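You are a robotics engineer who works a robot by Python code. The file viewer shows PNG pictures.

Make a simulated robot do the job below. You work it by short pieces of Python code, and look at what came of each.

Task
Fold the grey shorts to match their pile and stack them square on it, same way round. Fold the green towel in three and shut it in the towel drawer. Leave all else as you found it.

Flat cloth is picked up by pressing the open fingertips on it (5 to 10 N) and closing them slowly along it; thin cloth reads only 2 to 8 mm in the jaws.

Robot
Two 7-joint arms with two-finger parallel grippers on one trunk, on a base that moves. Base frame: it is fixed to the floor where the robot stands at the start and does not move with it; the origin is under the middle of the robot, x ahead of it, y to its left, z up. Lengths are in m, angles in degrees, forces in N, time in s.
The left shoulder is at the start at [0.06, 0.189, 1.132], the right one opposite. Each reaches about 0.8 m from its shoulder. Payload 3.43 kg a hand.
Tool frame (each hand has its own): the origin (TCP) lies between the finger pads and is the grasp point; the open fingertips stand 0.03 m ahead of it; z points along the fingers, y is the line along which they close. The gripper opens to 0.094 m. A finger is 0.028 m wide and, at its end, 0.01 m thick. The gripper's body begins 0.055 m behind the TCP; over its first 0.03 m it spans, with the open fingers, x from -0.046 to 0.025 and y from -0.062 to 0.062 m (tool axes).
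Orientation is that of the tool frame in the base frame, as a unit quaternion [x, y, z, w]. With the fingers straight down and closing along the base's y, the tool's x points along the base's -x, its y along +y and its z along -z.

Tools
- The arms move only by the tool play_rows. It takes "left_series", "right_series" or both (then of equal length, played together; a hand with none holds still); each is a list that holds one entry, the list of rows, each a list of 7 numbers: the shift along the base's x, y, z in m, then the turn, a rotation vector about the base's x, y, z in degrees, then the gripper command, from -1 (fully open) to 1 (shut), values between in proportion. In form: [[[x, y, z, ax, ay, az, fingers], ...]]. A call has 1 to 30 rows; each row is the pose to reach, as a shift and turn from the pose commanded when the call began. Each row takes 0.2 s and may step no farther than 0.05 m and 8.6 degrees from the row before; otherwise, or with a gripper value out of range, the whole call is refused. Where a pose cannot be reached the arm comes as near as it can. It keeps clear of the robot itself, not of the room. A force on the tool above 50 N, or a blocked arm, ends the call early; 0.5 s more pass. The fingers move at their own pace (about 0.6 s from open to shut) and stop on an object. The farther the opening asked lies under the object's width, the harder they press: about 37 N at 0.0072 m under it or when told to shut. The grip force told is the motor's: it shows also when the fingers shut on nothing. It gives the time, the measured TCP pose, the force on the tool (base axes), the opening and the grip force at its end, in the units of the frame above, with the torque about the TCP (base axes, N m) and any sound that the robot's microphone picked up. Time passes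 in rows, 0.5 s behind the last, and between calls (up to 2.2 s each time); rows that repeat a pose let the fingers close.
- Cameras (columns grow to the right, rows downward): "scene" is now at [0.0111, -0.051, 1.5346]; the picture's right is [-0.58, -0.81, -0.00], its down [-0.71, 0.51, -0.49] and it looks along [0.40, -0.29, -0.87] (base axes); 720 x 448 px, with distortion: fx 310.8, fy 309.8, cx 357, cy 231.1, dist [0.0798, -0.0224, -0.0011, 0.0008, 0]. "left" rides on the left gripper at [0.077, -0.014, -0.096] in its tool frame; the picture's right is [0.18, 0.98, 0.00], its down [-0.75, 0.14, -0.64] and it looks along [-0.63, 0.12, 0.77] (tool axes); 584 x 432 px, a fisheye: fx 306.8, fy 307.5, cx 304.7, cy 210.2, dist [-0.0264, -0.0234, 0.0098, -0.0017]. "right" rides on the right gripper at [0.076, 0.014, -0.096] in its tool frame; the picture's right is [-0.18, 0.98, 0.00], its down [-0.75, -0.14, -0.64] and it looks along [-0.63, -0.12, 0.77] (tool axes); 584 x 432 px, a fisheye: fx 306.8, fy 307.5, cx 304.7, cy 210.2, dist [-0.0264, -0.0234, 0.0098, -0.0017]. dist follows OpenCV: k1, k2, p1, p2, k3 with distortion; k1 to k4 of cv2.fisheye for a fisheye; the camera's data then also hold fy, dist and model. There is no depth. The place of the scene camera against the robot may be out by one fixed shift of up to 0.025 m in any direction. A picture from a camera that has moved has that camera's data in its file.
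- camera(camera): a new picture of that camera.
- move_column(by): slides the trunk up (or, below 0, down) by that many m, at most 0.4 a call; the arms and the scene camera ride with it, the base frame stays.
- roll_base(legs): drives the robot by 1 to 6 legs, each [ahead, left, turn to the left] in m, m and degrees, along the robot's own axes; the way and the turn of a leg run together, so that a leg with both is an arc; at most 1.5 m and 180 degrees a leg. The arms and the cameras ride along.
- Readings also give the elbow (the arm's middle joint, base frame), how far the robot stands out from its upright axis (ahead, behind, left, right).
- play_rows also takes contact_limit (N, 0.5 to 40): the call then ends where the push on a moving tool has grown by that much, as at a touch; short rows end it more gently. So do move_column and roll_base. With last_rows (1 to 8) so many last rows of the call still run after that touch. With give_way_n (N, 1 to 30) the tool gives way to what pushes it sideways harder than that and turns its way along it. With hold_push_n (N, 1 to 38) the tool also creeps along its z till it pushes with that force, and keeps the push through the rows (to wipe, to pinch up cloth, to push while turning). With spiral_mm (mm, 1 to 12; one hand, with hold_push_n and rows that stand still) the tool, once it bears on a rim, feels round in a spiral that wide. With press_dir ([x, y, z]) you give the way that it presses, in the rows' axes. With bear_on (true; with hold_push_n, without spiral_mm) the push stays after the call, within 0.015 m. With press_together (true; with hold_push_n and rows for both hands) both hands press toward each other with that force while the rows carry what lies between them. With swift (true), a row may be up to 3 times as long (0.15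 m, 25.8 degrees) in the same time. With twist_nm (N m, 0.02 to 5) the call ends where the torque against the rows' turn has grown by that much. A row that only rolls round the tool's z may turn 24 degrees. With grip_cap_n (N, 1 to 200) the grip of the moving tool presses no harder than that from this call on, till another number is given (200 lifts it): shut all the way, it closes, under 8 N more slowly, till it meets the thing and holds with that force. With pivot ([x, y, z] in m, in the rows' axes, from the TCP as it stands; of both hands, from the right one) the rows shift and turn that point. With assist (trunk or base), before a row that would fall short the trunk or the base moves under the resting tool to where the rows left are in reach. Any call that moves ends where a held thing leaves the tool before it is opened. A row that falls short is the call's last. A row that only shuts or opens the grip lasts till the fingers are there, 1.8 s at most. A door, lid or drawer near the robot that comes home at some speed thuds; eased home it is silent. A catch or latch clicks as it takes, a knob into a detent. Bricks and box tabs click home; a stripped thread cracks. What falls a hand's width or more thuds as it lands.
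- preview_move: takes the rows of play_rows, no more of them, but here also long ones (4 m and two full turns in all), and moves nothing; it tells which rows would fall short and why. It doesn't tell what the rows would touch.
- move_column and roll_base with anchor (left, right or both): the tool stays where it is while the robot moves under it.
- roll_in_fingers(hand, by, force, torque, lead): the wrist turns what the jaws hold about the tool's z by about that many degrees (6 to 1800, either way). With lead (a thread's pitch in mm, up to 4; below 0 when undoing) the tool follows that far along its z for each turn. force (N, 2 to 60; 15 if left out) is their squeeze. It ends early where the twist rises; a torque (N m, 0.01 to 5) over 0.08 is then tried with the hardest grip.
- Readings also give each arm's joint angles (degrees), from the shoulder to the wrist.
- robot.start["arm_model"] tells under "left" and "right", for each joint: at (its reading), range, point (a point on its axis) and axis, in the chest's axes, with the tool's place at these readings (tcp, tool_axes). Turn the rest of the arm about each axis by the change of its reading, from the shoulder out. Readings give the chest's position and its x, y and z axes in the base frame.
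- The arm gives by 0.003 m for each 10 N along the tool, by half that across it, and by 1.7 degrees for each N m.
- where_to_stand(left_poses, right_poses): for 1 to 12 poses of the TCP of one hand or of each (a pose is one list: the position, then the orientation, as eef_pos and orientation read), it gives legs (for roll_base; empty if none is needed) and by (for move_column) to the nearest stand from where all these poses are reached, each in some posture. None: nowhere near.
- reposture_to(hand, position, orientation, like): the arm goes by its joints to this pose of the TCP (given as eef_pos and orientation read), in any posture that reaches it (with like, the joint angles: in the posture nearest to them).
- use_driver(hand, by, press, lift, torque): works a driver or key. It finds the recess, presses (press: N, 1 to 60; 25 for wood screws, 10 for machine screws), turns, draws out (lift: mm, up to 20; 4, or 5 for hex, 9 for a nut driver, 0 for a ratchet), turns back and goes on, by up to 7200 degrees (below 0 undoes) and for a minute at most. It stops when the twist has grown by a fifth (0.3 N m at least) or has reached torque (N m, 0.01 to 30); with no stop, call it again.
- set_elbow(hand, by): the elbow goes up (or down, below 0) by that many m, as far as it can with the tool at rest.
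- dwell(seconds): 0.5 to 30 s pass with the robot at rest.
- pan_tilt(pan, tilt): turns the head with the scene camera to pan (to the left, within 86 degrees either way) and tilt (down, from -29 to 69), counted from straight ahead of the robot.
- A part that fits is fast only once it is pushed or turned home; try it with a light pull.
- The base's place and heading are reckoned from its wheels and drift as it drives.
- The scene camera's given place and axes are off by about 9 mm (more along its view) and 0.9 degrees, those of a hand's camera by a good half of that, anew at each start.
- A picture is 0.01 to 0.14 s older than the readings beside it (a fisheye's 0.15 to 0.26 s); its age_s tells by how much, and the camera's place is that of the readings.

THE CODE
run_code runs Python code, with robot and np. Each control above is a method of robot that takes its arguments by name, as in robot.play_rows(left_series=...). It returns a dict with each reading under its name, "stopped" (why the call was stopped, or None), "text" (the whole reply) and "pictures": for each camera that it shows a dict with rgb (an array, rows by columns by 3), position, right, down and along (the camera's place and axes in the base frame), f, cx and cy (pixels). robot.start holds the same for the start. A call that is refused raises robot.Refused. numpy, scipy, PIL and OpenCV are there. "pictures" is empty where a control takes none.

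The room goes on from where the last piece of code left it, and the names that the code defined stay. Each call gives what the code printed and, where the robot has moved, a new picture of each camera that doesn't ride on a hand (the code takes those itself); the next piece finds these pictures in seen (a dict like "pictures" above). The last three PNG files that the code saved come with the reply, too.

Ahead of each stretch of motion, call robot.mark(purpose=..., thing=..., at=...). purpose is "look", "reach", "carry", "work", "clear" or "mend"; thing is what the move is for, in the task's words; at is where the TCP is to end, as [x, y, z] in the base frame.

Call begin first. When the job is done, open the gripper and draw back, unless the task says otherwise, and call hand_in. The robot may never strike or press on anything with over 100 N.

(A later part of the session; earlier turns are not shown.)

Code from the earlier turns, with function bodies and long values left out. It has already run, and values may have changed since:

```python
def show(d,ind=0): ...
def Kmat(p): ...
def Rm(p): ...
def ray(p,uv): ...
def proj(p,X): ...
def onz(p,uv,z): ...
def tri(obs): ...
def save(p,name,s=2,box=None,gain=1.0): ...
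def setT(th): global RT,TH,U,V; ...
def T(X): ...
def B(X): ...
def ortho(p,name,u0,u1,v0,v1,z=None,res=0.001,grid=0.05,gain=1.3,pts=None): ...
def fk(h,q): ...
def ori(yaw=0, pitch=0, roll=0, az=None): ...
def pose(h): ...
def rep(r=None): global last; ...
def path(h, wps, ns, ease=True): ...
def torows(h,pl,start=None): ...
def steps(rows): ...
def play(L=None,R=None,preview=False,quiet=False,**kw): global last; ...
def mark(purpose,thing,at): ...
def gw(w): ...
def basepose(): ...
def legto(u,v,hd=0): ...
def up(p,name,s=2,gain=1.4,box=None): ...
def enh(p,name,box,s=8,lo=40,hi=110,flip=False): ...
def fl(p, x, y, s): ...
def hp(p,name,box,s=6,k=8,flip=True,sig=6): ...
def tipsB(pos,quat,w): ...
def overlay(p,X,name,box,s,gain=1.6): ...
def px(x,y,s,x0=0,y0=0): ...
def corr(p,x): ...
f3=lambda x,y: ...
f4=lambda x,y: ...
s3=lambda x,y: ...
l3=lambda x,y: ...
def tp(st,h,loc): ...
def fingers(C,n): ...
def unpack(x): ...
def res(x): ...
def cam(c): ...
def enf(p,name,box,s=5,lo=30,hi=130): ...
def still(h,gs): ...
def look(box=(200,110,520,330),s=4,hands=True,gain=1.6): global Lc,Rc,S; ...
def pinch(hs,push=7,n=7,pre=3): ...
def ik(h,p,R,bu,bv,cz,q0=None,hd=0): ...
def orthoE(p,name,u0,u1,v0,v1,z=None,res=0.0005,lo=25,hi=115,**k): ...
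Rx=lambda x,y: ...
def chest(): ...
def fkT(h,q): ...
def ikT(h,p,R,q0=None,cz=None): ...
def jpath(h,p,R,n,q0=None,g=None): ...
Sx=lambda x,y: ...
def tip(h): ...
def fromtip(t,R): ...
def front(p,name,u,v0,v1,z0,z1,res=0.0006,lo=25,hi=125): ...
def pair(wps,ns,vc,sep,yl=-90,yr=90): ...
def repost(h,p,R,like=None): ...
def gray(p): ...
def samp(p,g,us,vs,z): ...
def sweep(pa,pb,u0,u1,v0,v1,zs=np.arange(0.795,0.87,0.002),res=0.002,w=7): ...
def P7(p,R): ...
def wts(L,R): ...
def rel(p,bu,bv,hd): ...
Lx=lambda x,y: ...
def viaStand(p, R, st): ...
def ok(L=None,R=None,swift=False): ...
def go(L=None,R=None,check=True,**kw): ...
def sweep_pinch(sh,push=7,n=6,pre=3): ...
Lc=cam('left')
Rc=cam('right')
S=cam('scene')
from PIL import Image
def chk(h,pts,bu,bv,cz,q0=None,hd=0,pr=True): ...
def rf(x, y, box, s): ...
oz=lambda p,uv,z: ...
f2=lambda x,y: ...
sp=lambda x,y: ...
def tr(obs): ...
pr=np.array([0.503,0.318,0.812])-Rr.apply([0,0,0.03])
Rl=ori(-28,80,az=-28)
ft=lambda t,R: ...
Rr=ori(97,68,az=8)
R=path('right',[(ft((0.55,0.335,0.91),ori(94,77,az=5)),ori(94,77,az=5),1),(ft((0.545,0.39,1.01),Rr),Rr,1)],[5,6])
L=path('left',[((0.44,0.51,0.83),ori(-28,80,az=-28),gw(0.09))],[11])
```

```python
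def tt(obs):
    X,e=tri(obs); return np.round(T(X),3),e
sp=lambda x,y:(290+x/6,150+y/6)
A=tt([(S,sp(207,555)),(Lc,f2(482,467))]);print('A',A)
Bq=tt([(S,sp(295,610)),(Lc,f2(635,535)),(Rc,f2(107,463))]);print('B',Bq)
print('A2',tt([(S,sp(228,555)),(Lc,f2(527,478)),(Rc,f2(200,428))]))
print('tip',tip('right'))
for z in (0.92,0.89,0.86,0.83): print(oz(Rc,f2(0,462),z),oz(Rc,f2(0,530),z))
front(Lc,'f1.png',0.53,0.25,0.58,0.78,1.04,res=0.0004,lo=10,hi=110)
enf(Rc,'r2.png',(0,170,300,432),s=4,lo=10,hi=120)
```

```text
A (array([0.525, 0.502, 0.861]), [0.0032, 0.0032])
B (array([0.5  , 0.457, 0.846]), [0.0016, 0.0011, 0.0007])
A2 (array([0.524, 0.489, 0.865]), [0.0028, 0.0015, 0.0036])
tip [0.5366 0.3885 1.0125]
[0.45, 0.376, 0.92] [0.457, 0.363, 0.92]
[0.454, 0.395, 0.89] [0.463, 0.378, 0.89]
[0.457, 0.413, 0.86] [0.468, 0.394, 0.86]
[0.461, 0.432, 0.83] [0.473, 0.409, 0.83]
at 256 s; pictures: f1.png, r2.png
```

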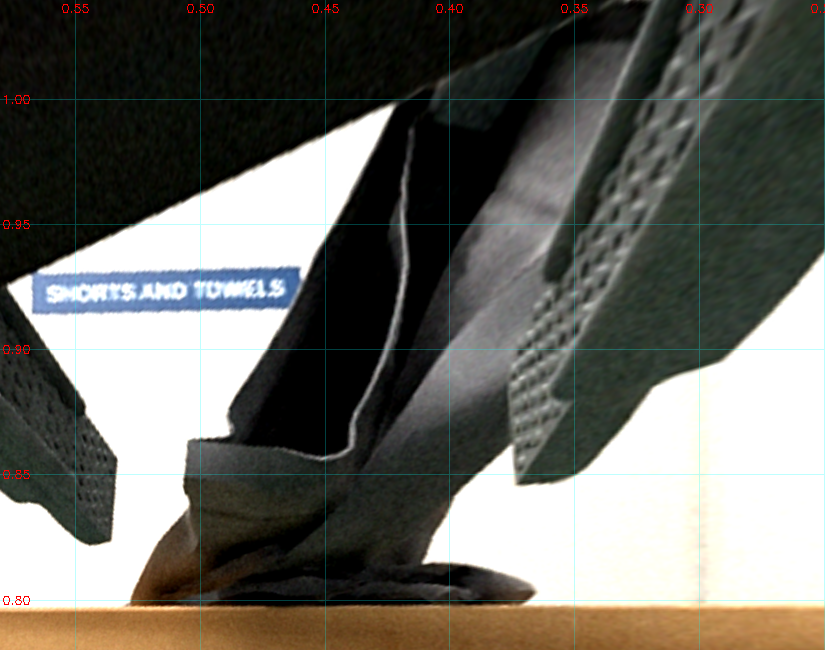

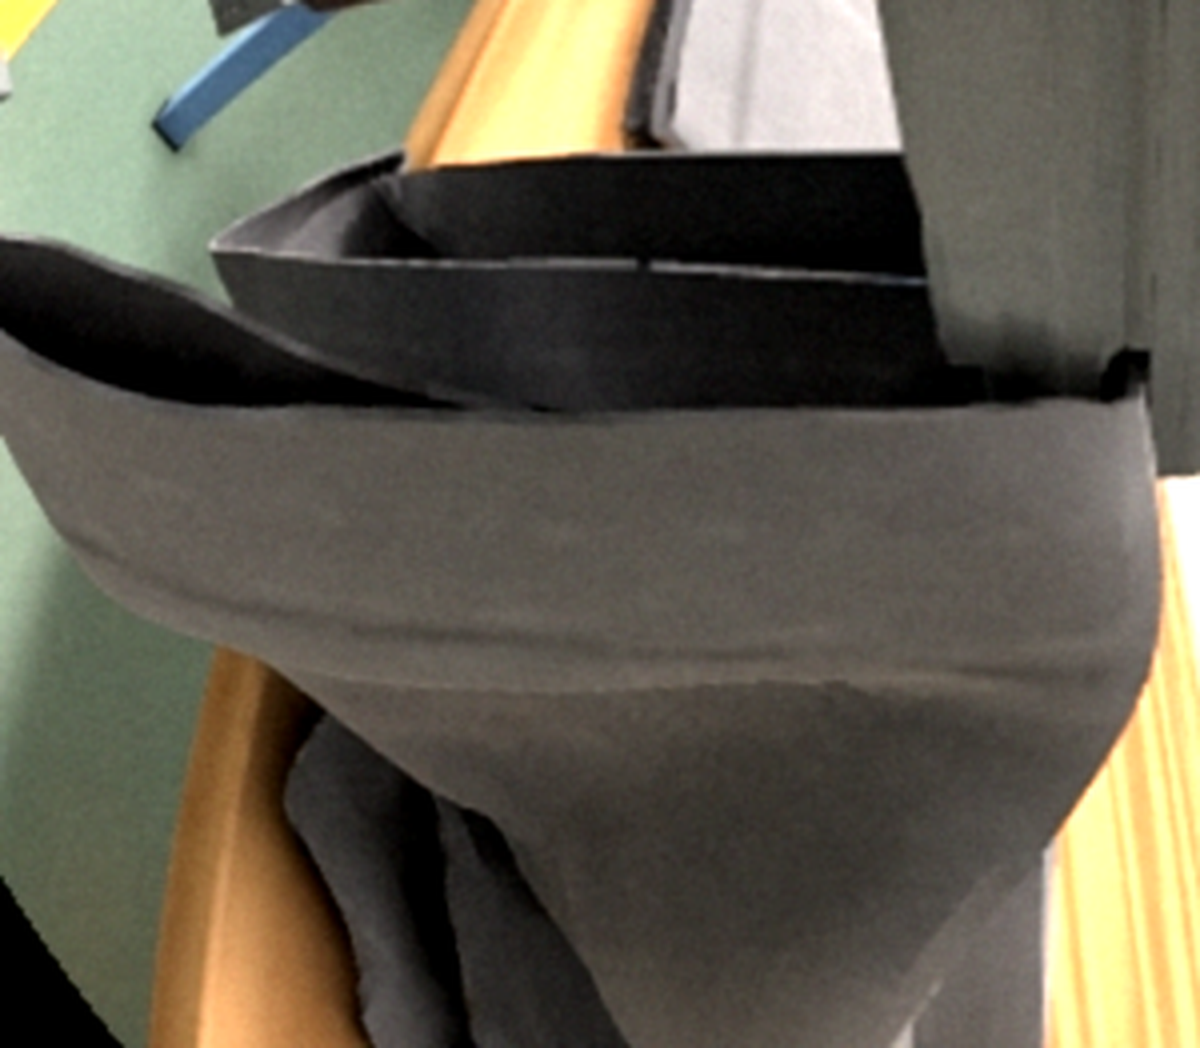

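```python
names=[k for k,v in globals().items() if isinstance(v,dict) and 'rgb' in v]
print(names)
```

```text
['S0', 'L0', 'R0', 'S1', 'S2', 'S3', 'L3', 'R3', 'R4', 'S4', 'L5', 'R5', 'R6', 'L6', 'S', 'Lc', 'Rc', 'S7', 'L7', 'R7', 'S8', 'L8', 'R8', 'S9', 'L9', 'R9', 'S10', 'L10', 'S11', 'L11', 'S12', 'L12', 'S13', 'S14', 'L14', 'R14', 'S15', 'S16', 'L16', 'R16', 'R17', 'L17', 'S18', 'L18', 'L19', 'pa', 'pb', 'S20', 'L20', 'R20', 'S21', 'L21', 'R21', 'S22', 'L22', 'R22']
at 256 s; pictures: none, as the robot has not moved
```

```python
ims=[]
for k in ['S14','S15','S16','S18','S20','S21']:
    im=globals()[k]['rgb'][110:400,180:560].astype(float)
    ims.append(np.clip((im-25)*2.0,0,255).astype(np.uint8))
a=np.vstack([np.hstack(ims[:3]),np.hstack(ims[3:])])
Image.fromarray(a).resize((a.shape[1]*3//2,a.shape[0]*3//2),Image.LANCZOS).save('old.png')
ims=[]
for k in ['L16','R16','L17','R17','L18','L19']:
    im=globals()[k]['rgb'][::-1,::-1].astype(float)
    ims.append(np.clip((im-25)*1.7,0,255).astype(np.uint8))
a=np.vstack([np.hstack(ims[:3]),np.hstack(ims[3:])])
Image.fromarray(a).save('old2.png')
```

```text
at 256 s; pictures: old.png, old2.png
```

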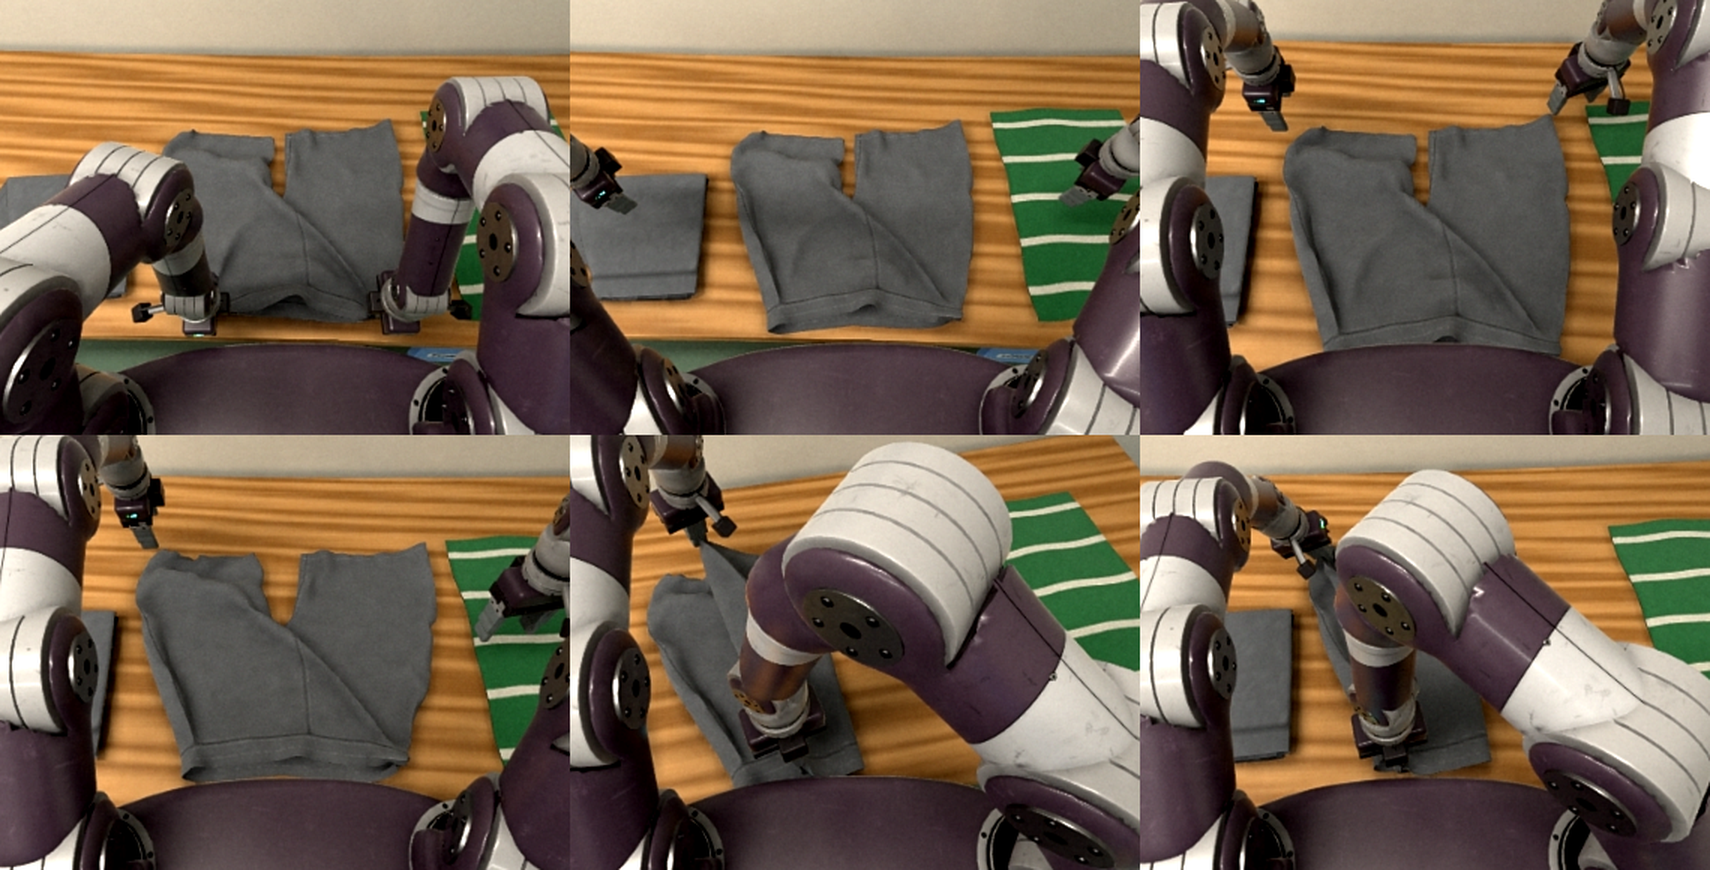

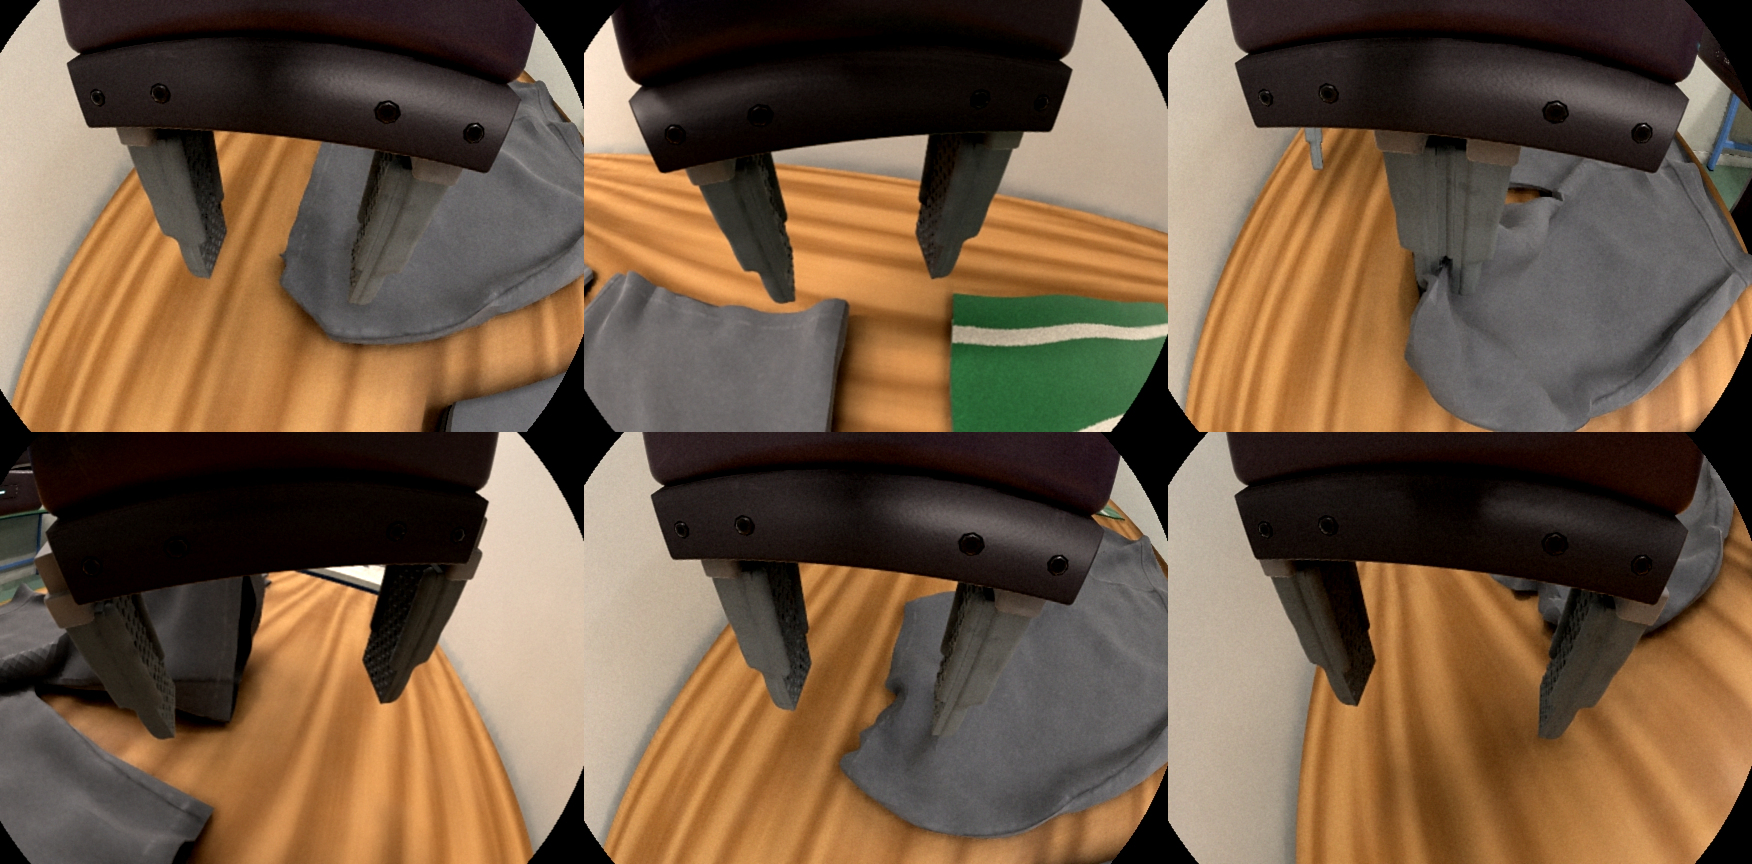

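```python
from scipy.spatial.transform import Rotation as Rot
def frame(z,x):
    z=np.array(z,float);z/=np.linalg.norm(z);x=np.array(x,float);x-=x@z*z;x/=np.linalg.norm(x)
    return Rot.from_matrix(np.c_[x,np.cross(z,x),z])
Rl=frame((0.93,-0.22,-0.29),(0.02,0.52,-0.85))
n=Rl.apply([0,1,0]); print(n,Rl.apply([1,0,0]))
edge=np.array([0.524,0.477,0.884])
pg=edge+0.008*n*np.sign(n[1])
pre=pg-0.045*Rl.apply([0,0,1])
mark('reach','grey shorts',pg)
L=path('left',[(pre,Rl,gw(0.036))],[8])
go(L,None)
look(box=(290,190,400,290),s=8)
```

```text
[0.3433 0.7976 0.496 ] [-0.1223  0.5616 -0.8183]
t 258.2 stopped: None | base [0.1488, 0.3657, -18.8] chest z 1.2423
  left [0.4847 0.4934 0.9015] z [ 0.93 -0.22 -0.29] y [0.34 0.8  0.5 ] F [-0.6  0.8  0.5] w 0.036 gf 0.0 q [-11.4, 43.1, 84.2, 60.4, -1.4, -80.7, -31.5]
  right [0.5173 0.3862 1.0206] z [ 0.92  0.12 -0.37] y [-0.37 -0.03 -0.93] F [ 0.7 -0.2 -1.1] w 0.0031 gf 35.9 q [-33.1, 34.4, 45.3, 99.4, 25.4, -67.4, -89.5]
  >> left joints allow a turn about the tool's z of: [140.0, -200.0]
at 258 s; pictures: scene, s.png, l.png, r.png
```

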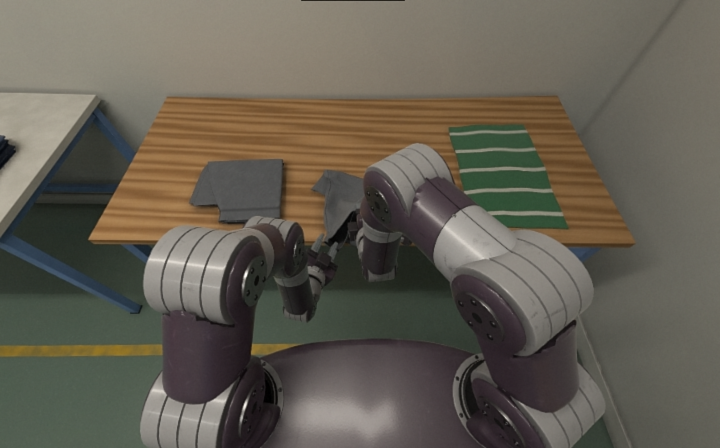

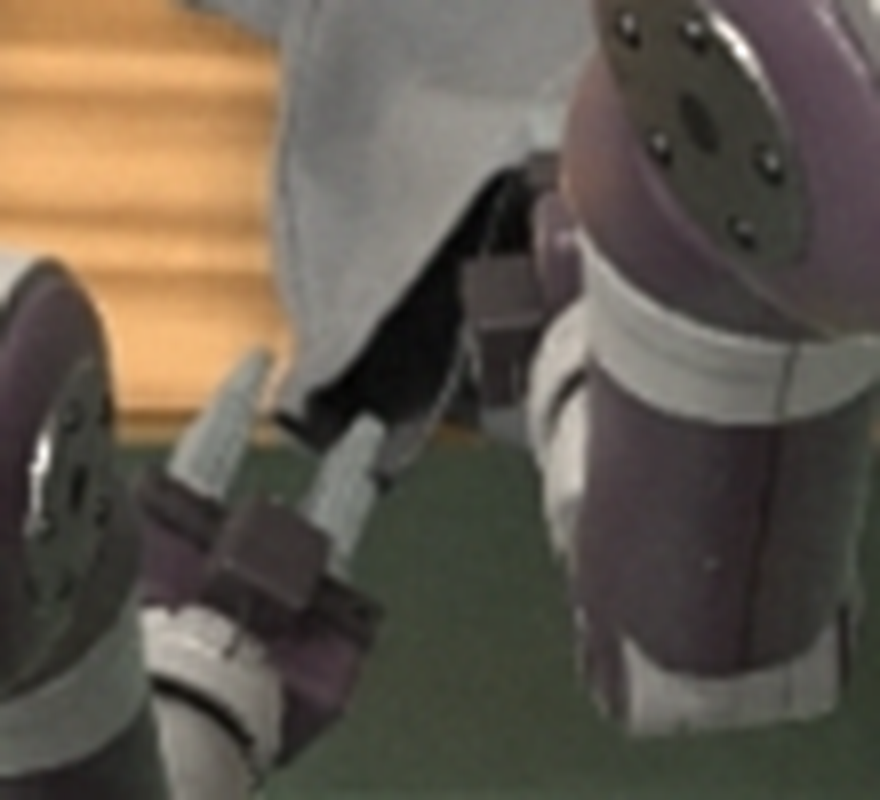

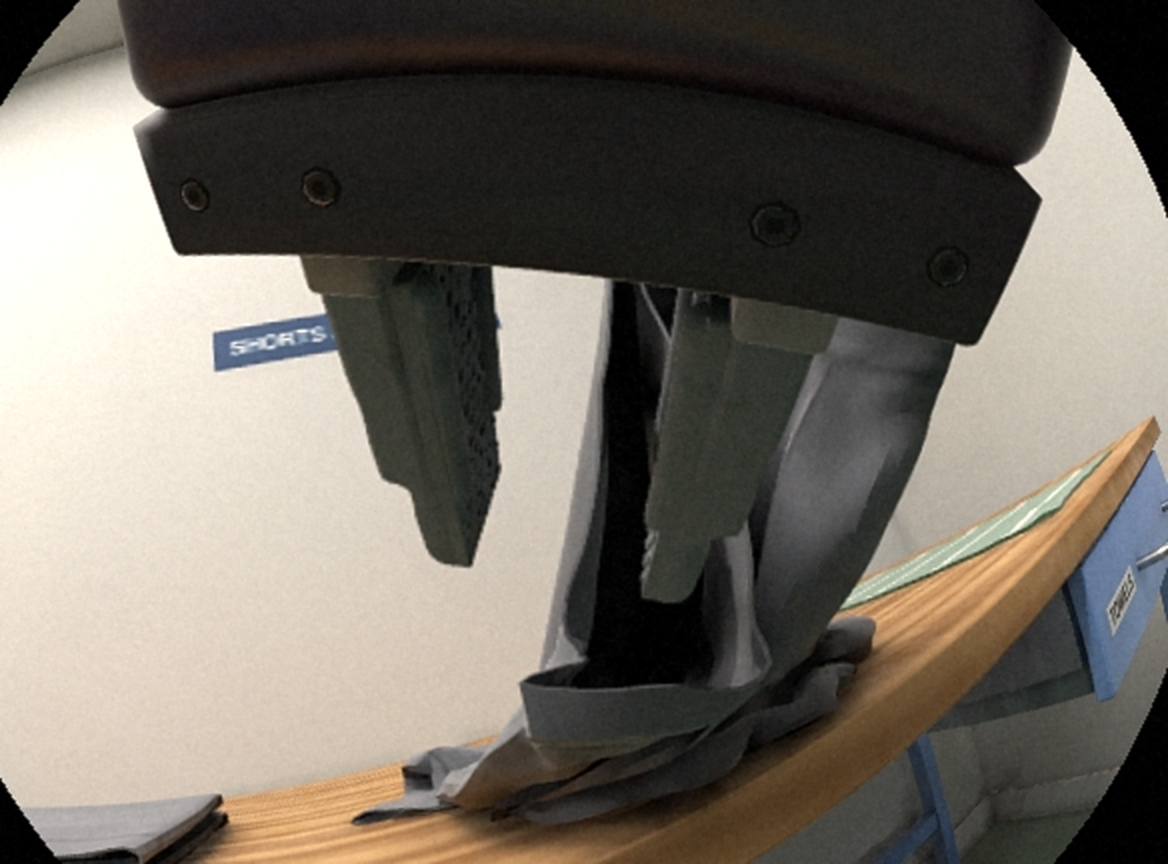

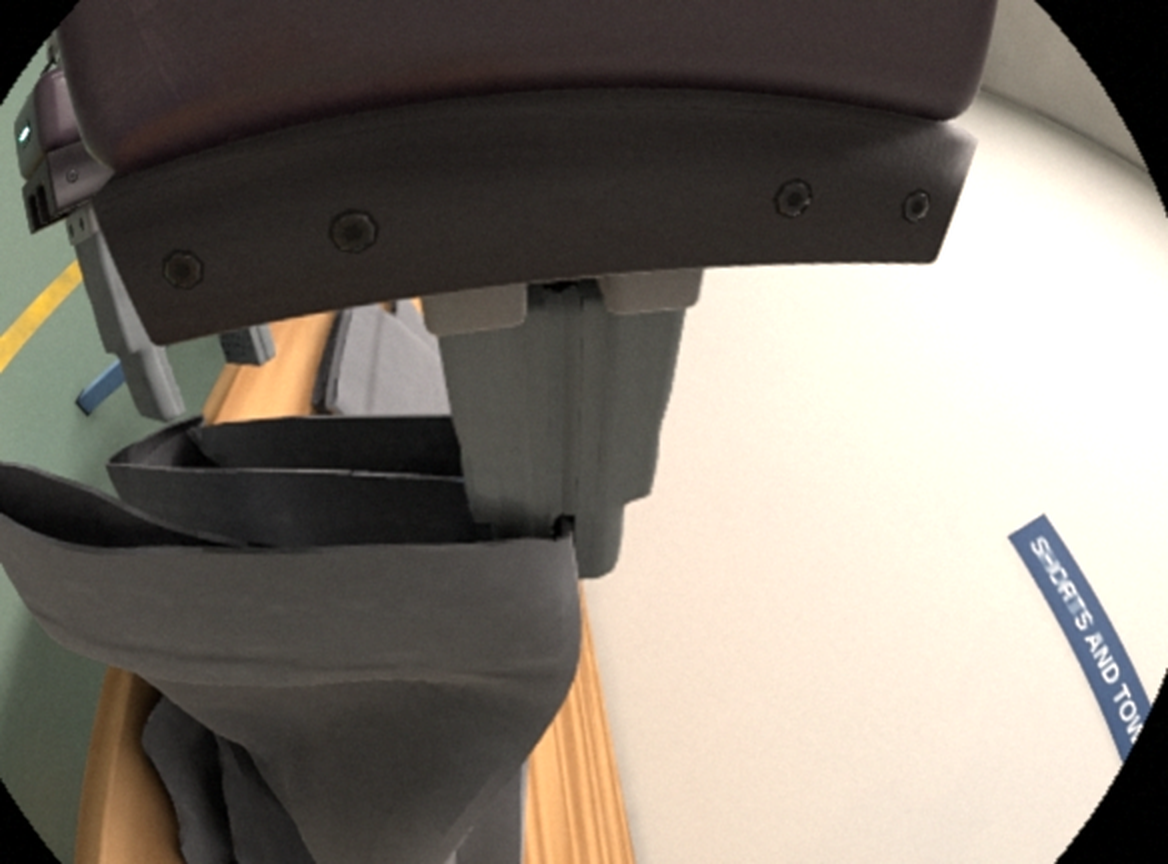

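```python
pg2=edge+0.005*n*np.sign(n[1])+0.002*Rl.apply([0,0,1])
L=path('left',[(pg,Rl,gw(0.036)),(pg2,Rl,1),(pg2+[0,0.003,0.004],Rl,1)],[4,4,2])
go(L,None)
mark('mend','grey shorts',(0.52,0.545,1.07))
R1=frame((0.93,-0.15,-0.33),(0.1,0.97,0.2))
L=path('left',[((0.52,0.535,0.96),frame((0.93,-0.18,-0.3),(0.05,0.9,-0.4)),1),((0.52,0.545,1.07),R1,1)],[5,5])
go(L,None)
look(box=(290,150,460,300),s=6)
```

```text
t 260.7 stopped: None | base [0.1488, 0.3657, -18.8] chest z 1.2423
  left [0.5273 0.4836 0.8897] z [ 0.93 -0.22 -0.29] y [0.34 0.8  0.49] F [-0.7  0.4  0.8] w 0.0063 gf 27.3 q [-11.7, 49.8, 77.6, 53.7, -1.2, -74.3, -31.2]
  right [0.5173 0.3863 1.0207] z [ 0.92  0.12 -0.37] y [-0.37 -0.03 -0.93] F [ 0.9 -0.3 -0.8] w 0.0029 gf 35.6 q [-33.1, 34.4, 45.3, 99.5, 25.4, -67.4, -89.5]
  >> left joints allow a turn about the tool's z of: [140.0, -200.0]
t 263.2 stopped: None | base [0.1488, 0.3657, -18.8] chest z 1.2427
  left [0.5198 0.5454 1.0702] z [ 0.93 -0.15 -0.33] y [ 0.29 -0.23  0.93] F [-0.1 -2.  -0.6] w 0.0061 gf 25.4 q [-0.7, 0.3, 78.0, 91.9, -9.2, -61.0, -98.6]
  right [0.5171 0.3867 1.0211] z [ 0.92  0.13 -0.37] y [-0.37 -0.03 -0.93] F [0.1 1.7 0.4] w 0.0029 gf 35.6 q [-33.1, 34.3, 45.3, 99.5, 25.2, -67.5, -89.4]
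  >> left joints allow a turn about the tool's z of: [70.0, -270.0]
at 263 s; pictures: scene, s.png, l.png, r.png
```

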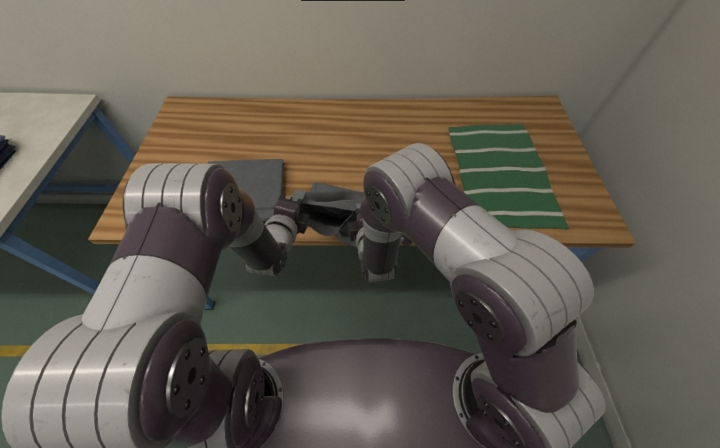

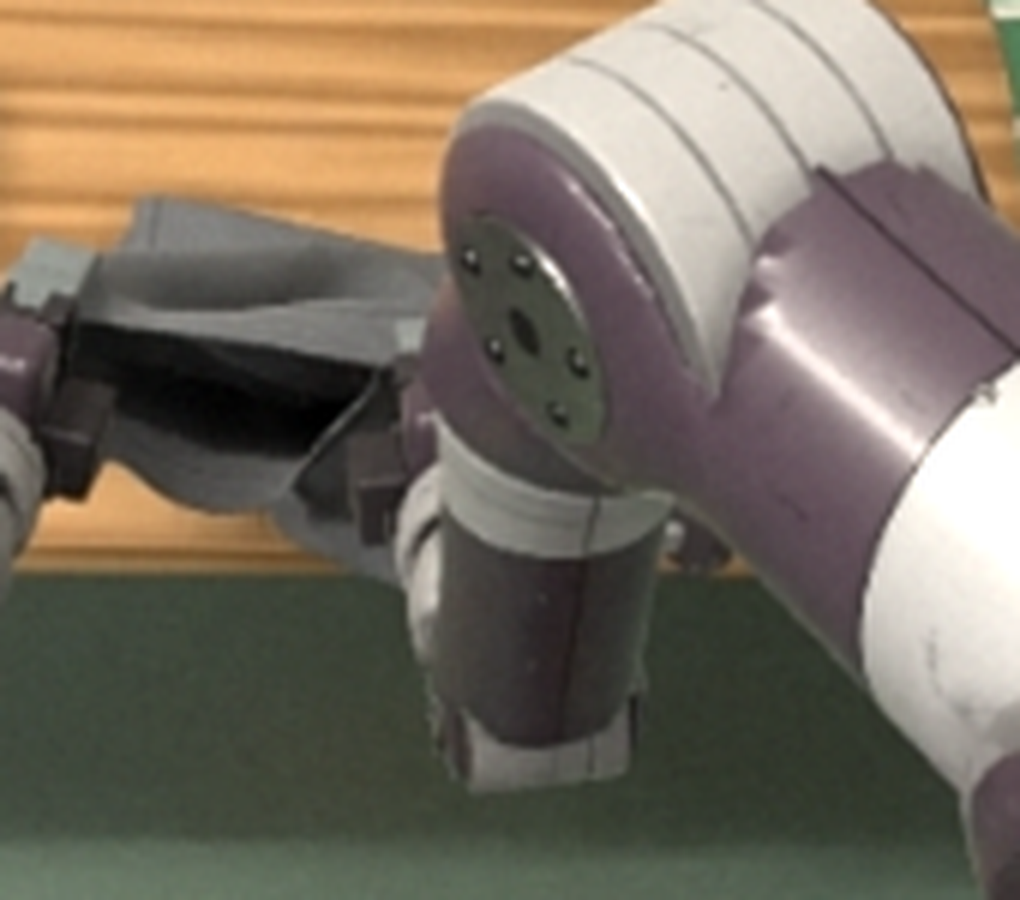

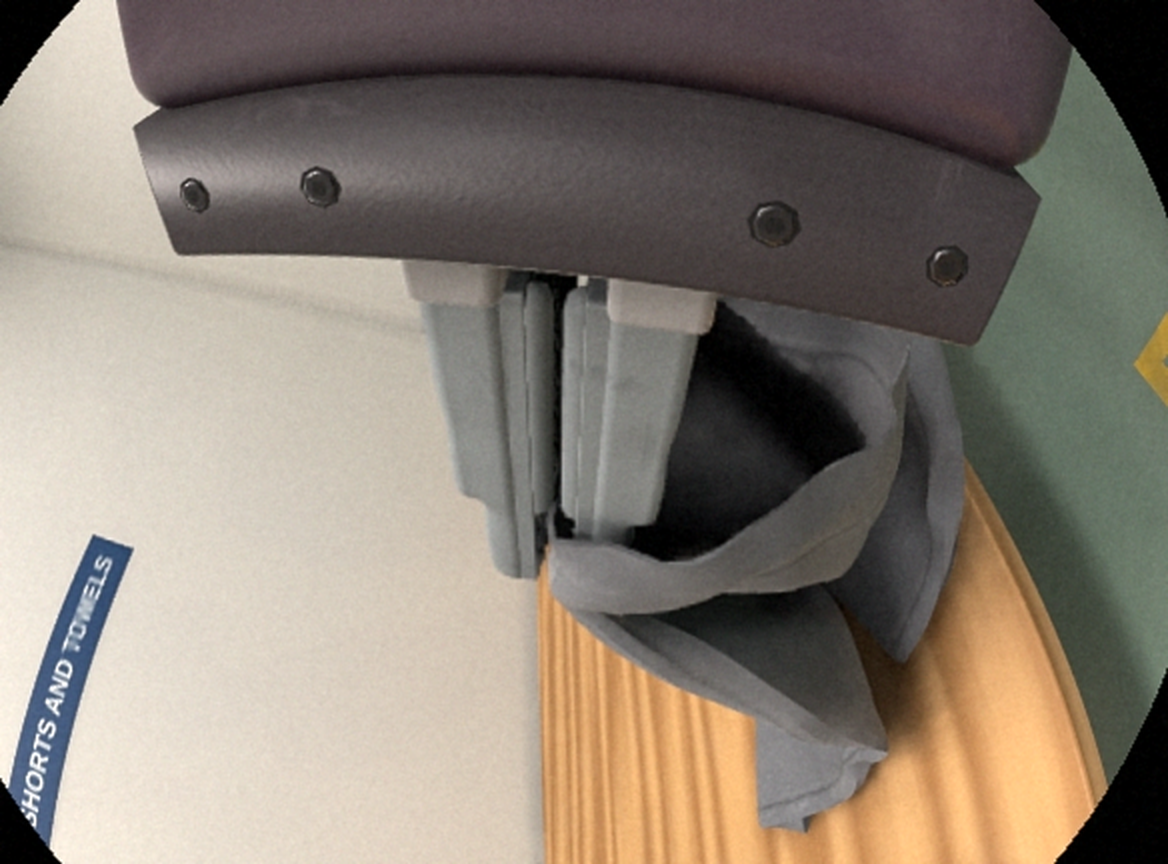

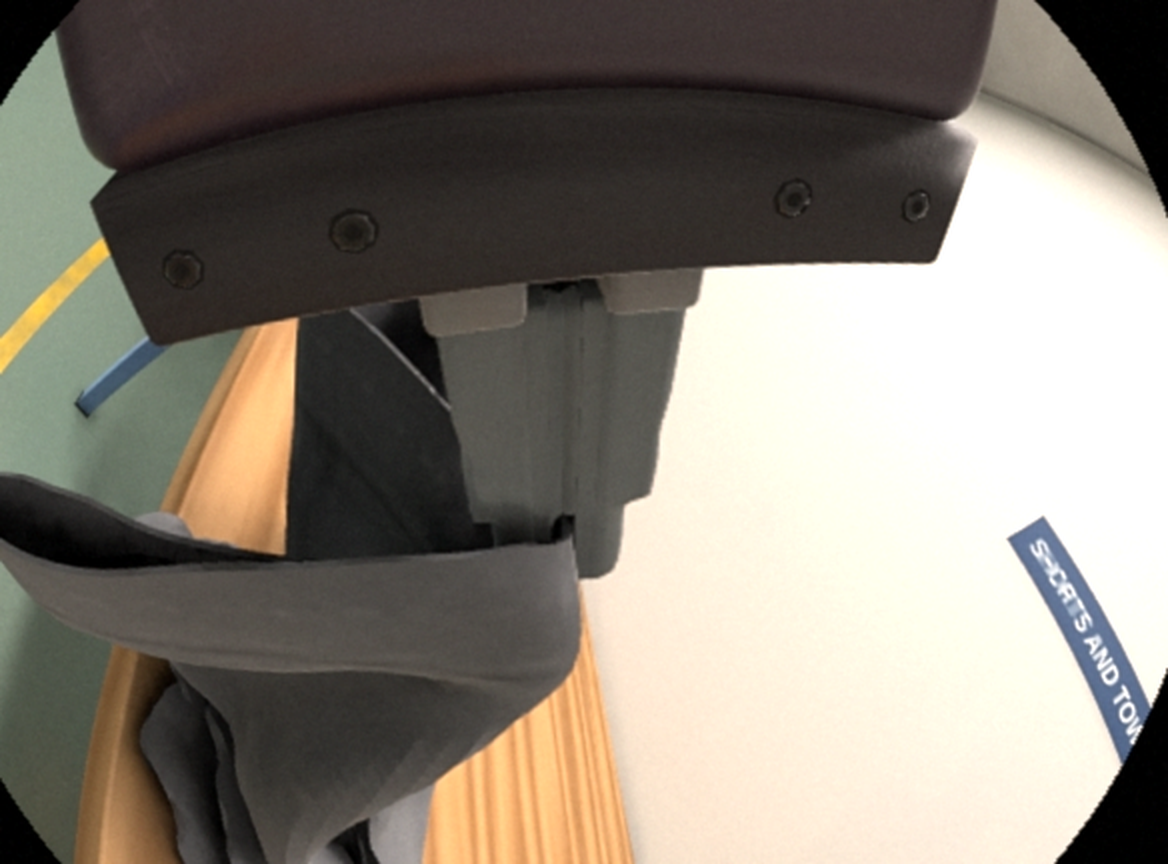

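```python
pr,Rr=pose('right'); zr=Rr.apply([0,0,1])
Rr2=frame((0.93,0.28,-0.22),(0.2,-0.45,0.87))
Rl2=frame((0.82,-0.25,-0.52),(0.4,0.45,0.8))
for h,p,R_ in [('right',(0.445,0.29,0.90),Rr2),('left',(0.55,0.47,1.25),Rl2)]:
    q,e=ikT(h,np.array(p),R_); print(h,np.round(q),e)
pl,Rl1=pose('left')
g=gw(0.03)
R=path('right',[(pr-0.012*zr,Rr,g),(pr-0.06*zr+[0,-0.02,0],Rr,g),((0.445,0.29,0.90),Rr2,gw(0.08))],[3,3,13])
L=path('left',[(pl+[0,-0.008,0.01],Rl1,1),(pl+[0.005,-0.02,0.04],Rl1,1),((0.55,0.47,1.25),Rl2,1)],[3,3,13])
print(ok(L,R))
```

```text
right [  -9.   61.   62.   82.   -8. -102. -154.] 0.0005742697746618988
left [ -12.  -15.   50.   96.  -25.  -11. -124.] 0.00037621233796432965
True
at 266 s; pictures: scene
```

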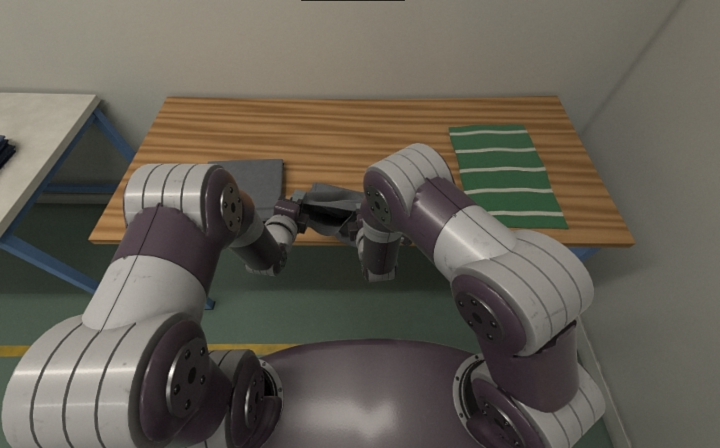

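```python
Rl2=frame((0.89,-0.26,-0.37),(0.3,0.45,0.85))
q,e=ikT('left',np.array((0.56,0.47,1.24)),Rl2); print(np.round(q),e)
L=path('left',[(pl+[0,-0.008,0.01],Rl1,1),(pl+[0.005,-0.02,0.04],Rl1,1),((0.56,0.47,1.24),Rl2,1)],[3,3,13])
mark('mend','grey shorts',(0.56,0.47,1.24))
go(L,R)
look(box=(290,110,460,300),s=5)
```

```text
[ -11.  -15.   57.   96.  -10.  -26. -141.] 0.0004955587685980348
t 270.0 stopped: None | base [0.1488, 0.3657, -18.8] chest z 1.2469
  left [0.5608 0.4695 1.2396] z [ 0.89 -0.26 -0.37] y [-0.06 -0.87  0.49] F [-0.8  0.7 -1.1] w 0.006 gf 26.3 q [-10.8, -14.7, 56.7, 96.4, -11.0, -27.2, -140.5]
  right [0.4449 0.2887 0.8999] z [ 0.93  0.28 -0.22] y [ 0.15 -0.86 -0.48] F [0.4 0.  0.3] w 0.0801 gf 0.0 q [-9.4, 62.2, 61.2, 81.5, -7.7, -102.2, -153.6]
  >> left joints allow a turn about the tool's z of: [30.0, -310.0]
  >> right joints allow a turn about the tool's z of: [320.0, -20.0]
at 270 s; pictures: scene, s.png, l.png, r.png
```

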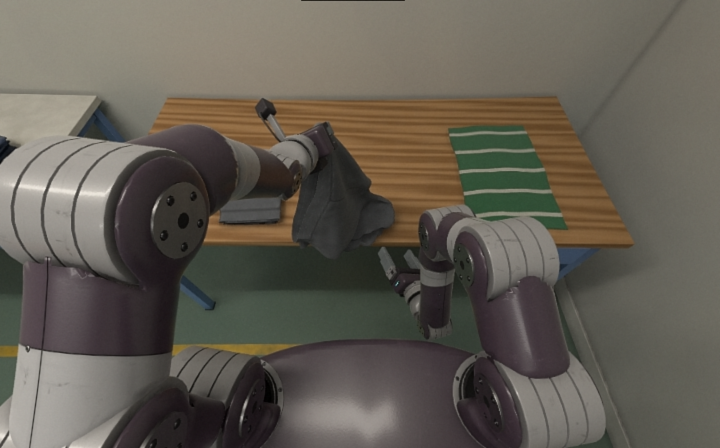

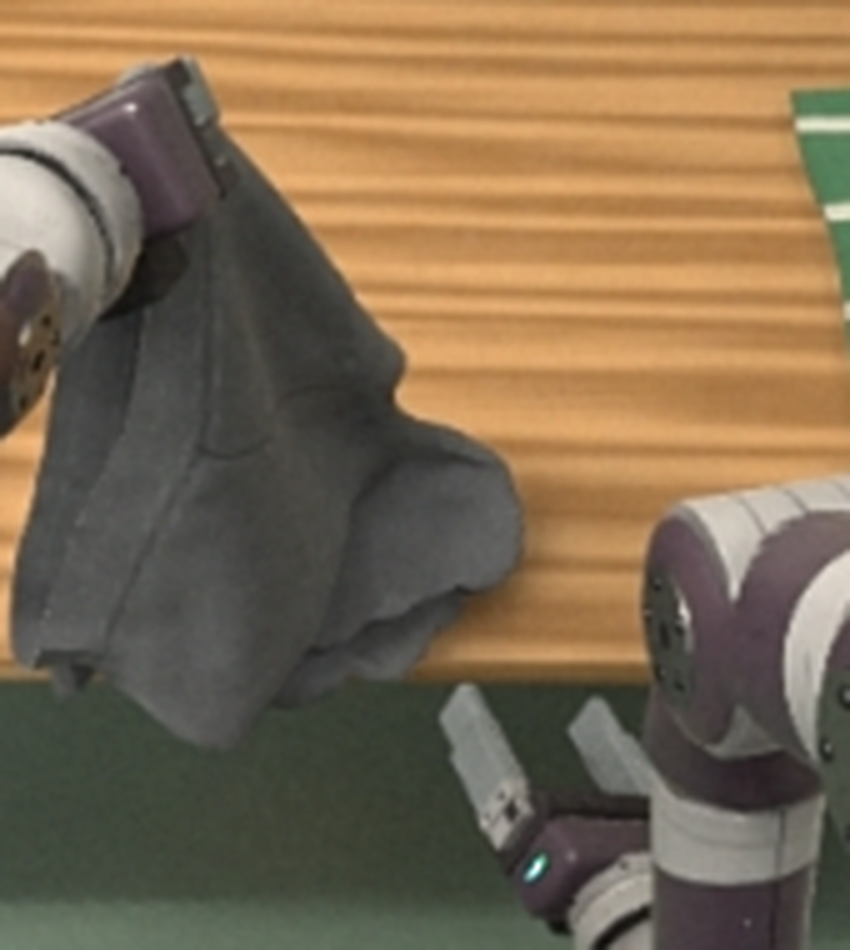

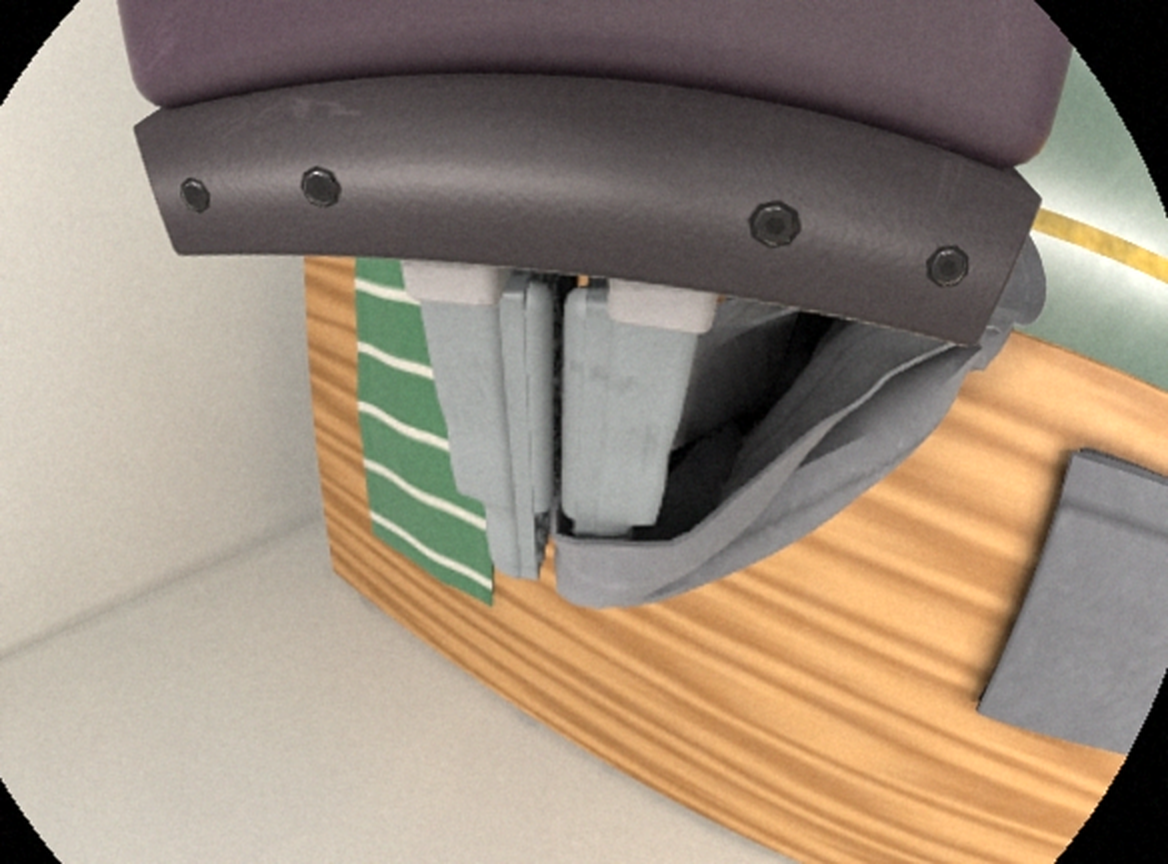

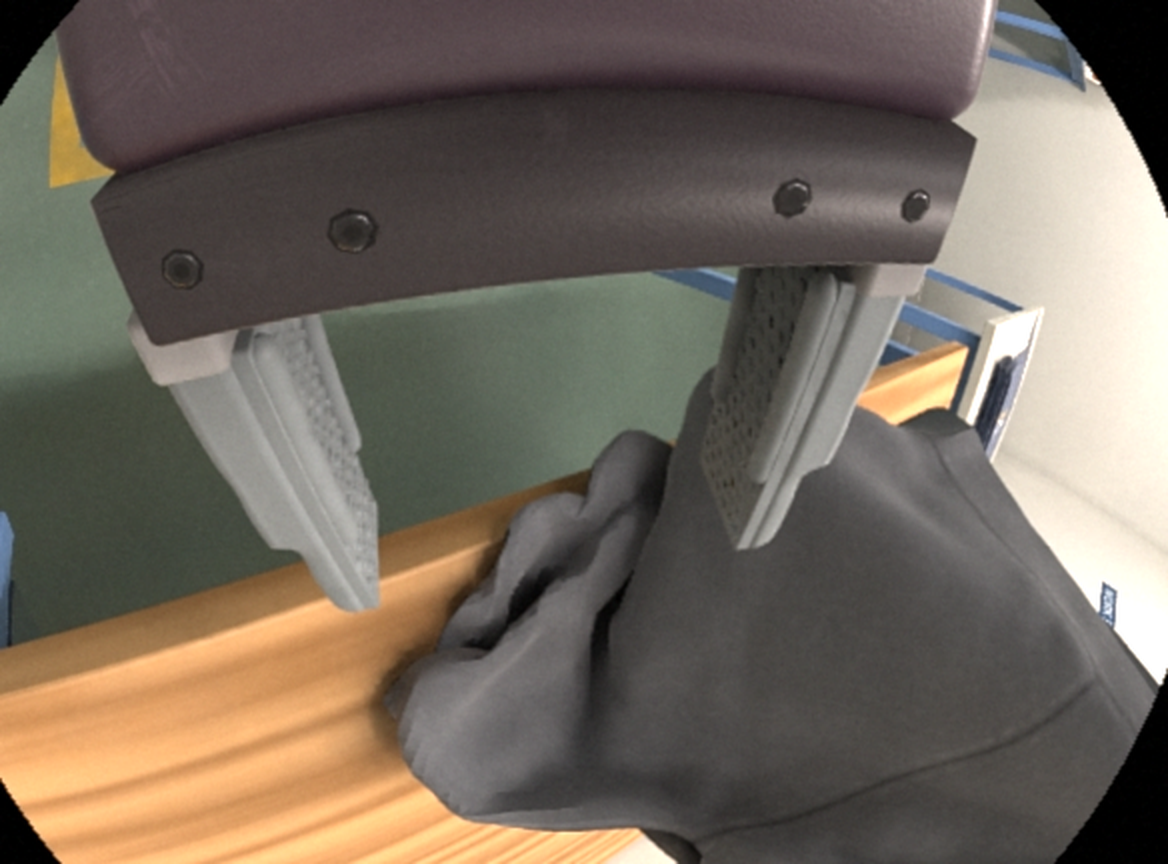

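```python
sp=lambda x,y:(290+x/5,110+y/5)
print('edge bottom',tt([(S,sp(38,655)),(Rc,f2(972,430))]))
print('stitch bottom',tt([(S,sp(100,660)),(Rc,f2(935,440))]))
print('bulge',tt([(S,sp(222,745)),(Rc,f2(715,370))]))
print('centre seam',tt([(S,sp(200,450)),(Rc,f2(1093,680))]))
print('crotch',tt([(S,sp(392,398)),(Rc,f2(700,838))]))
enh(S,'s2.png',(285,190,400,265),s=10,lo=35,hi=110)
enf(Rc,'r2.png',(330,150,584,330),s=5,lo=20,hi=110)
```

```text
edge bottom (array([0.493, 0.564, 0.936]), [0.0034, 0.0034])
stitch bottom (array([0.497, 0.532, 0.922]), [0.0034, 0.0034])
bulge (array([0.495, 0.472, 0.813]), [0.0009, 0.0009])
centre seam (array([0.531, 0.466, 1.061]), [0.0005, 0.0005])
crotch (array([0.657, 0.363, 0.947]), [0.0008, 0.0008])
at 270 s; pictures: s2.png, r2.png
```

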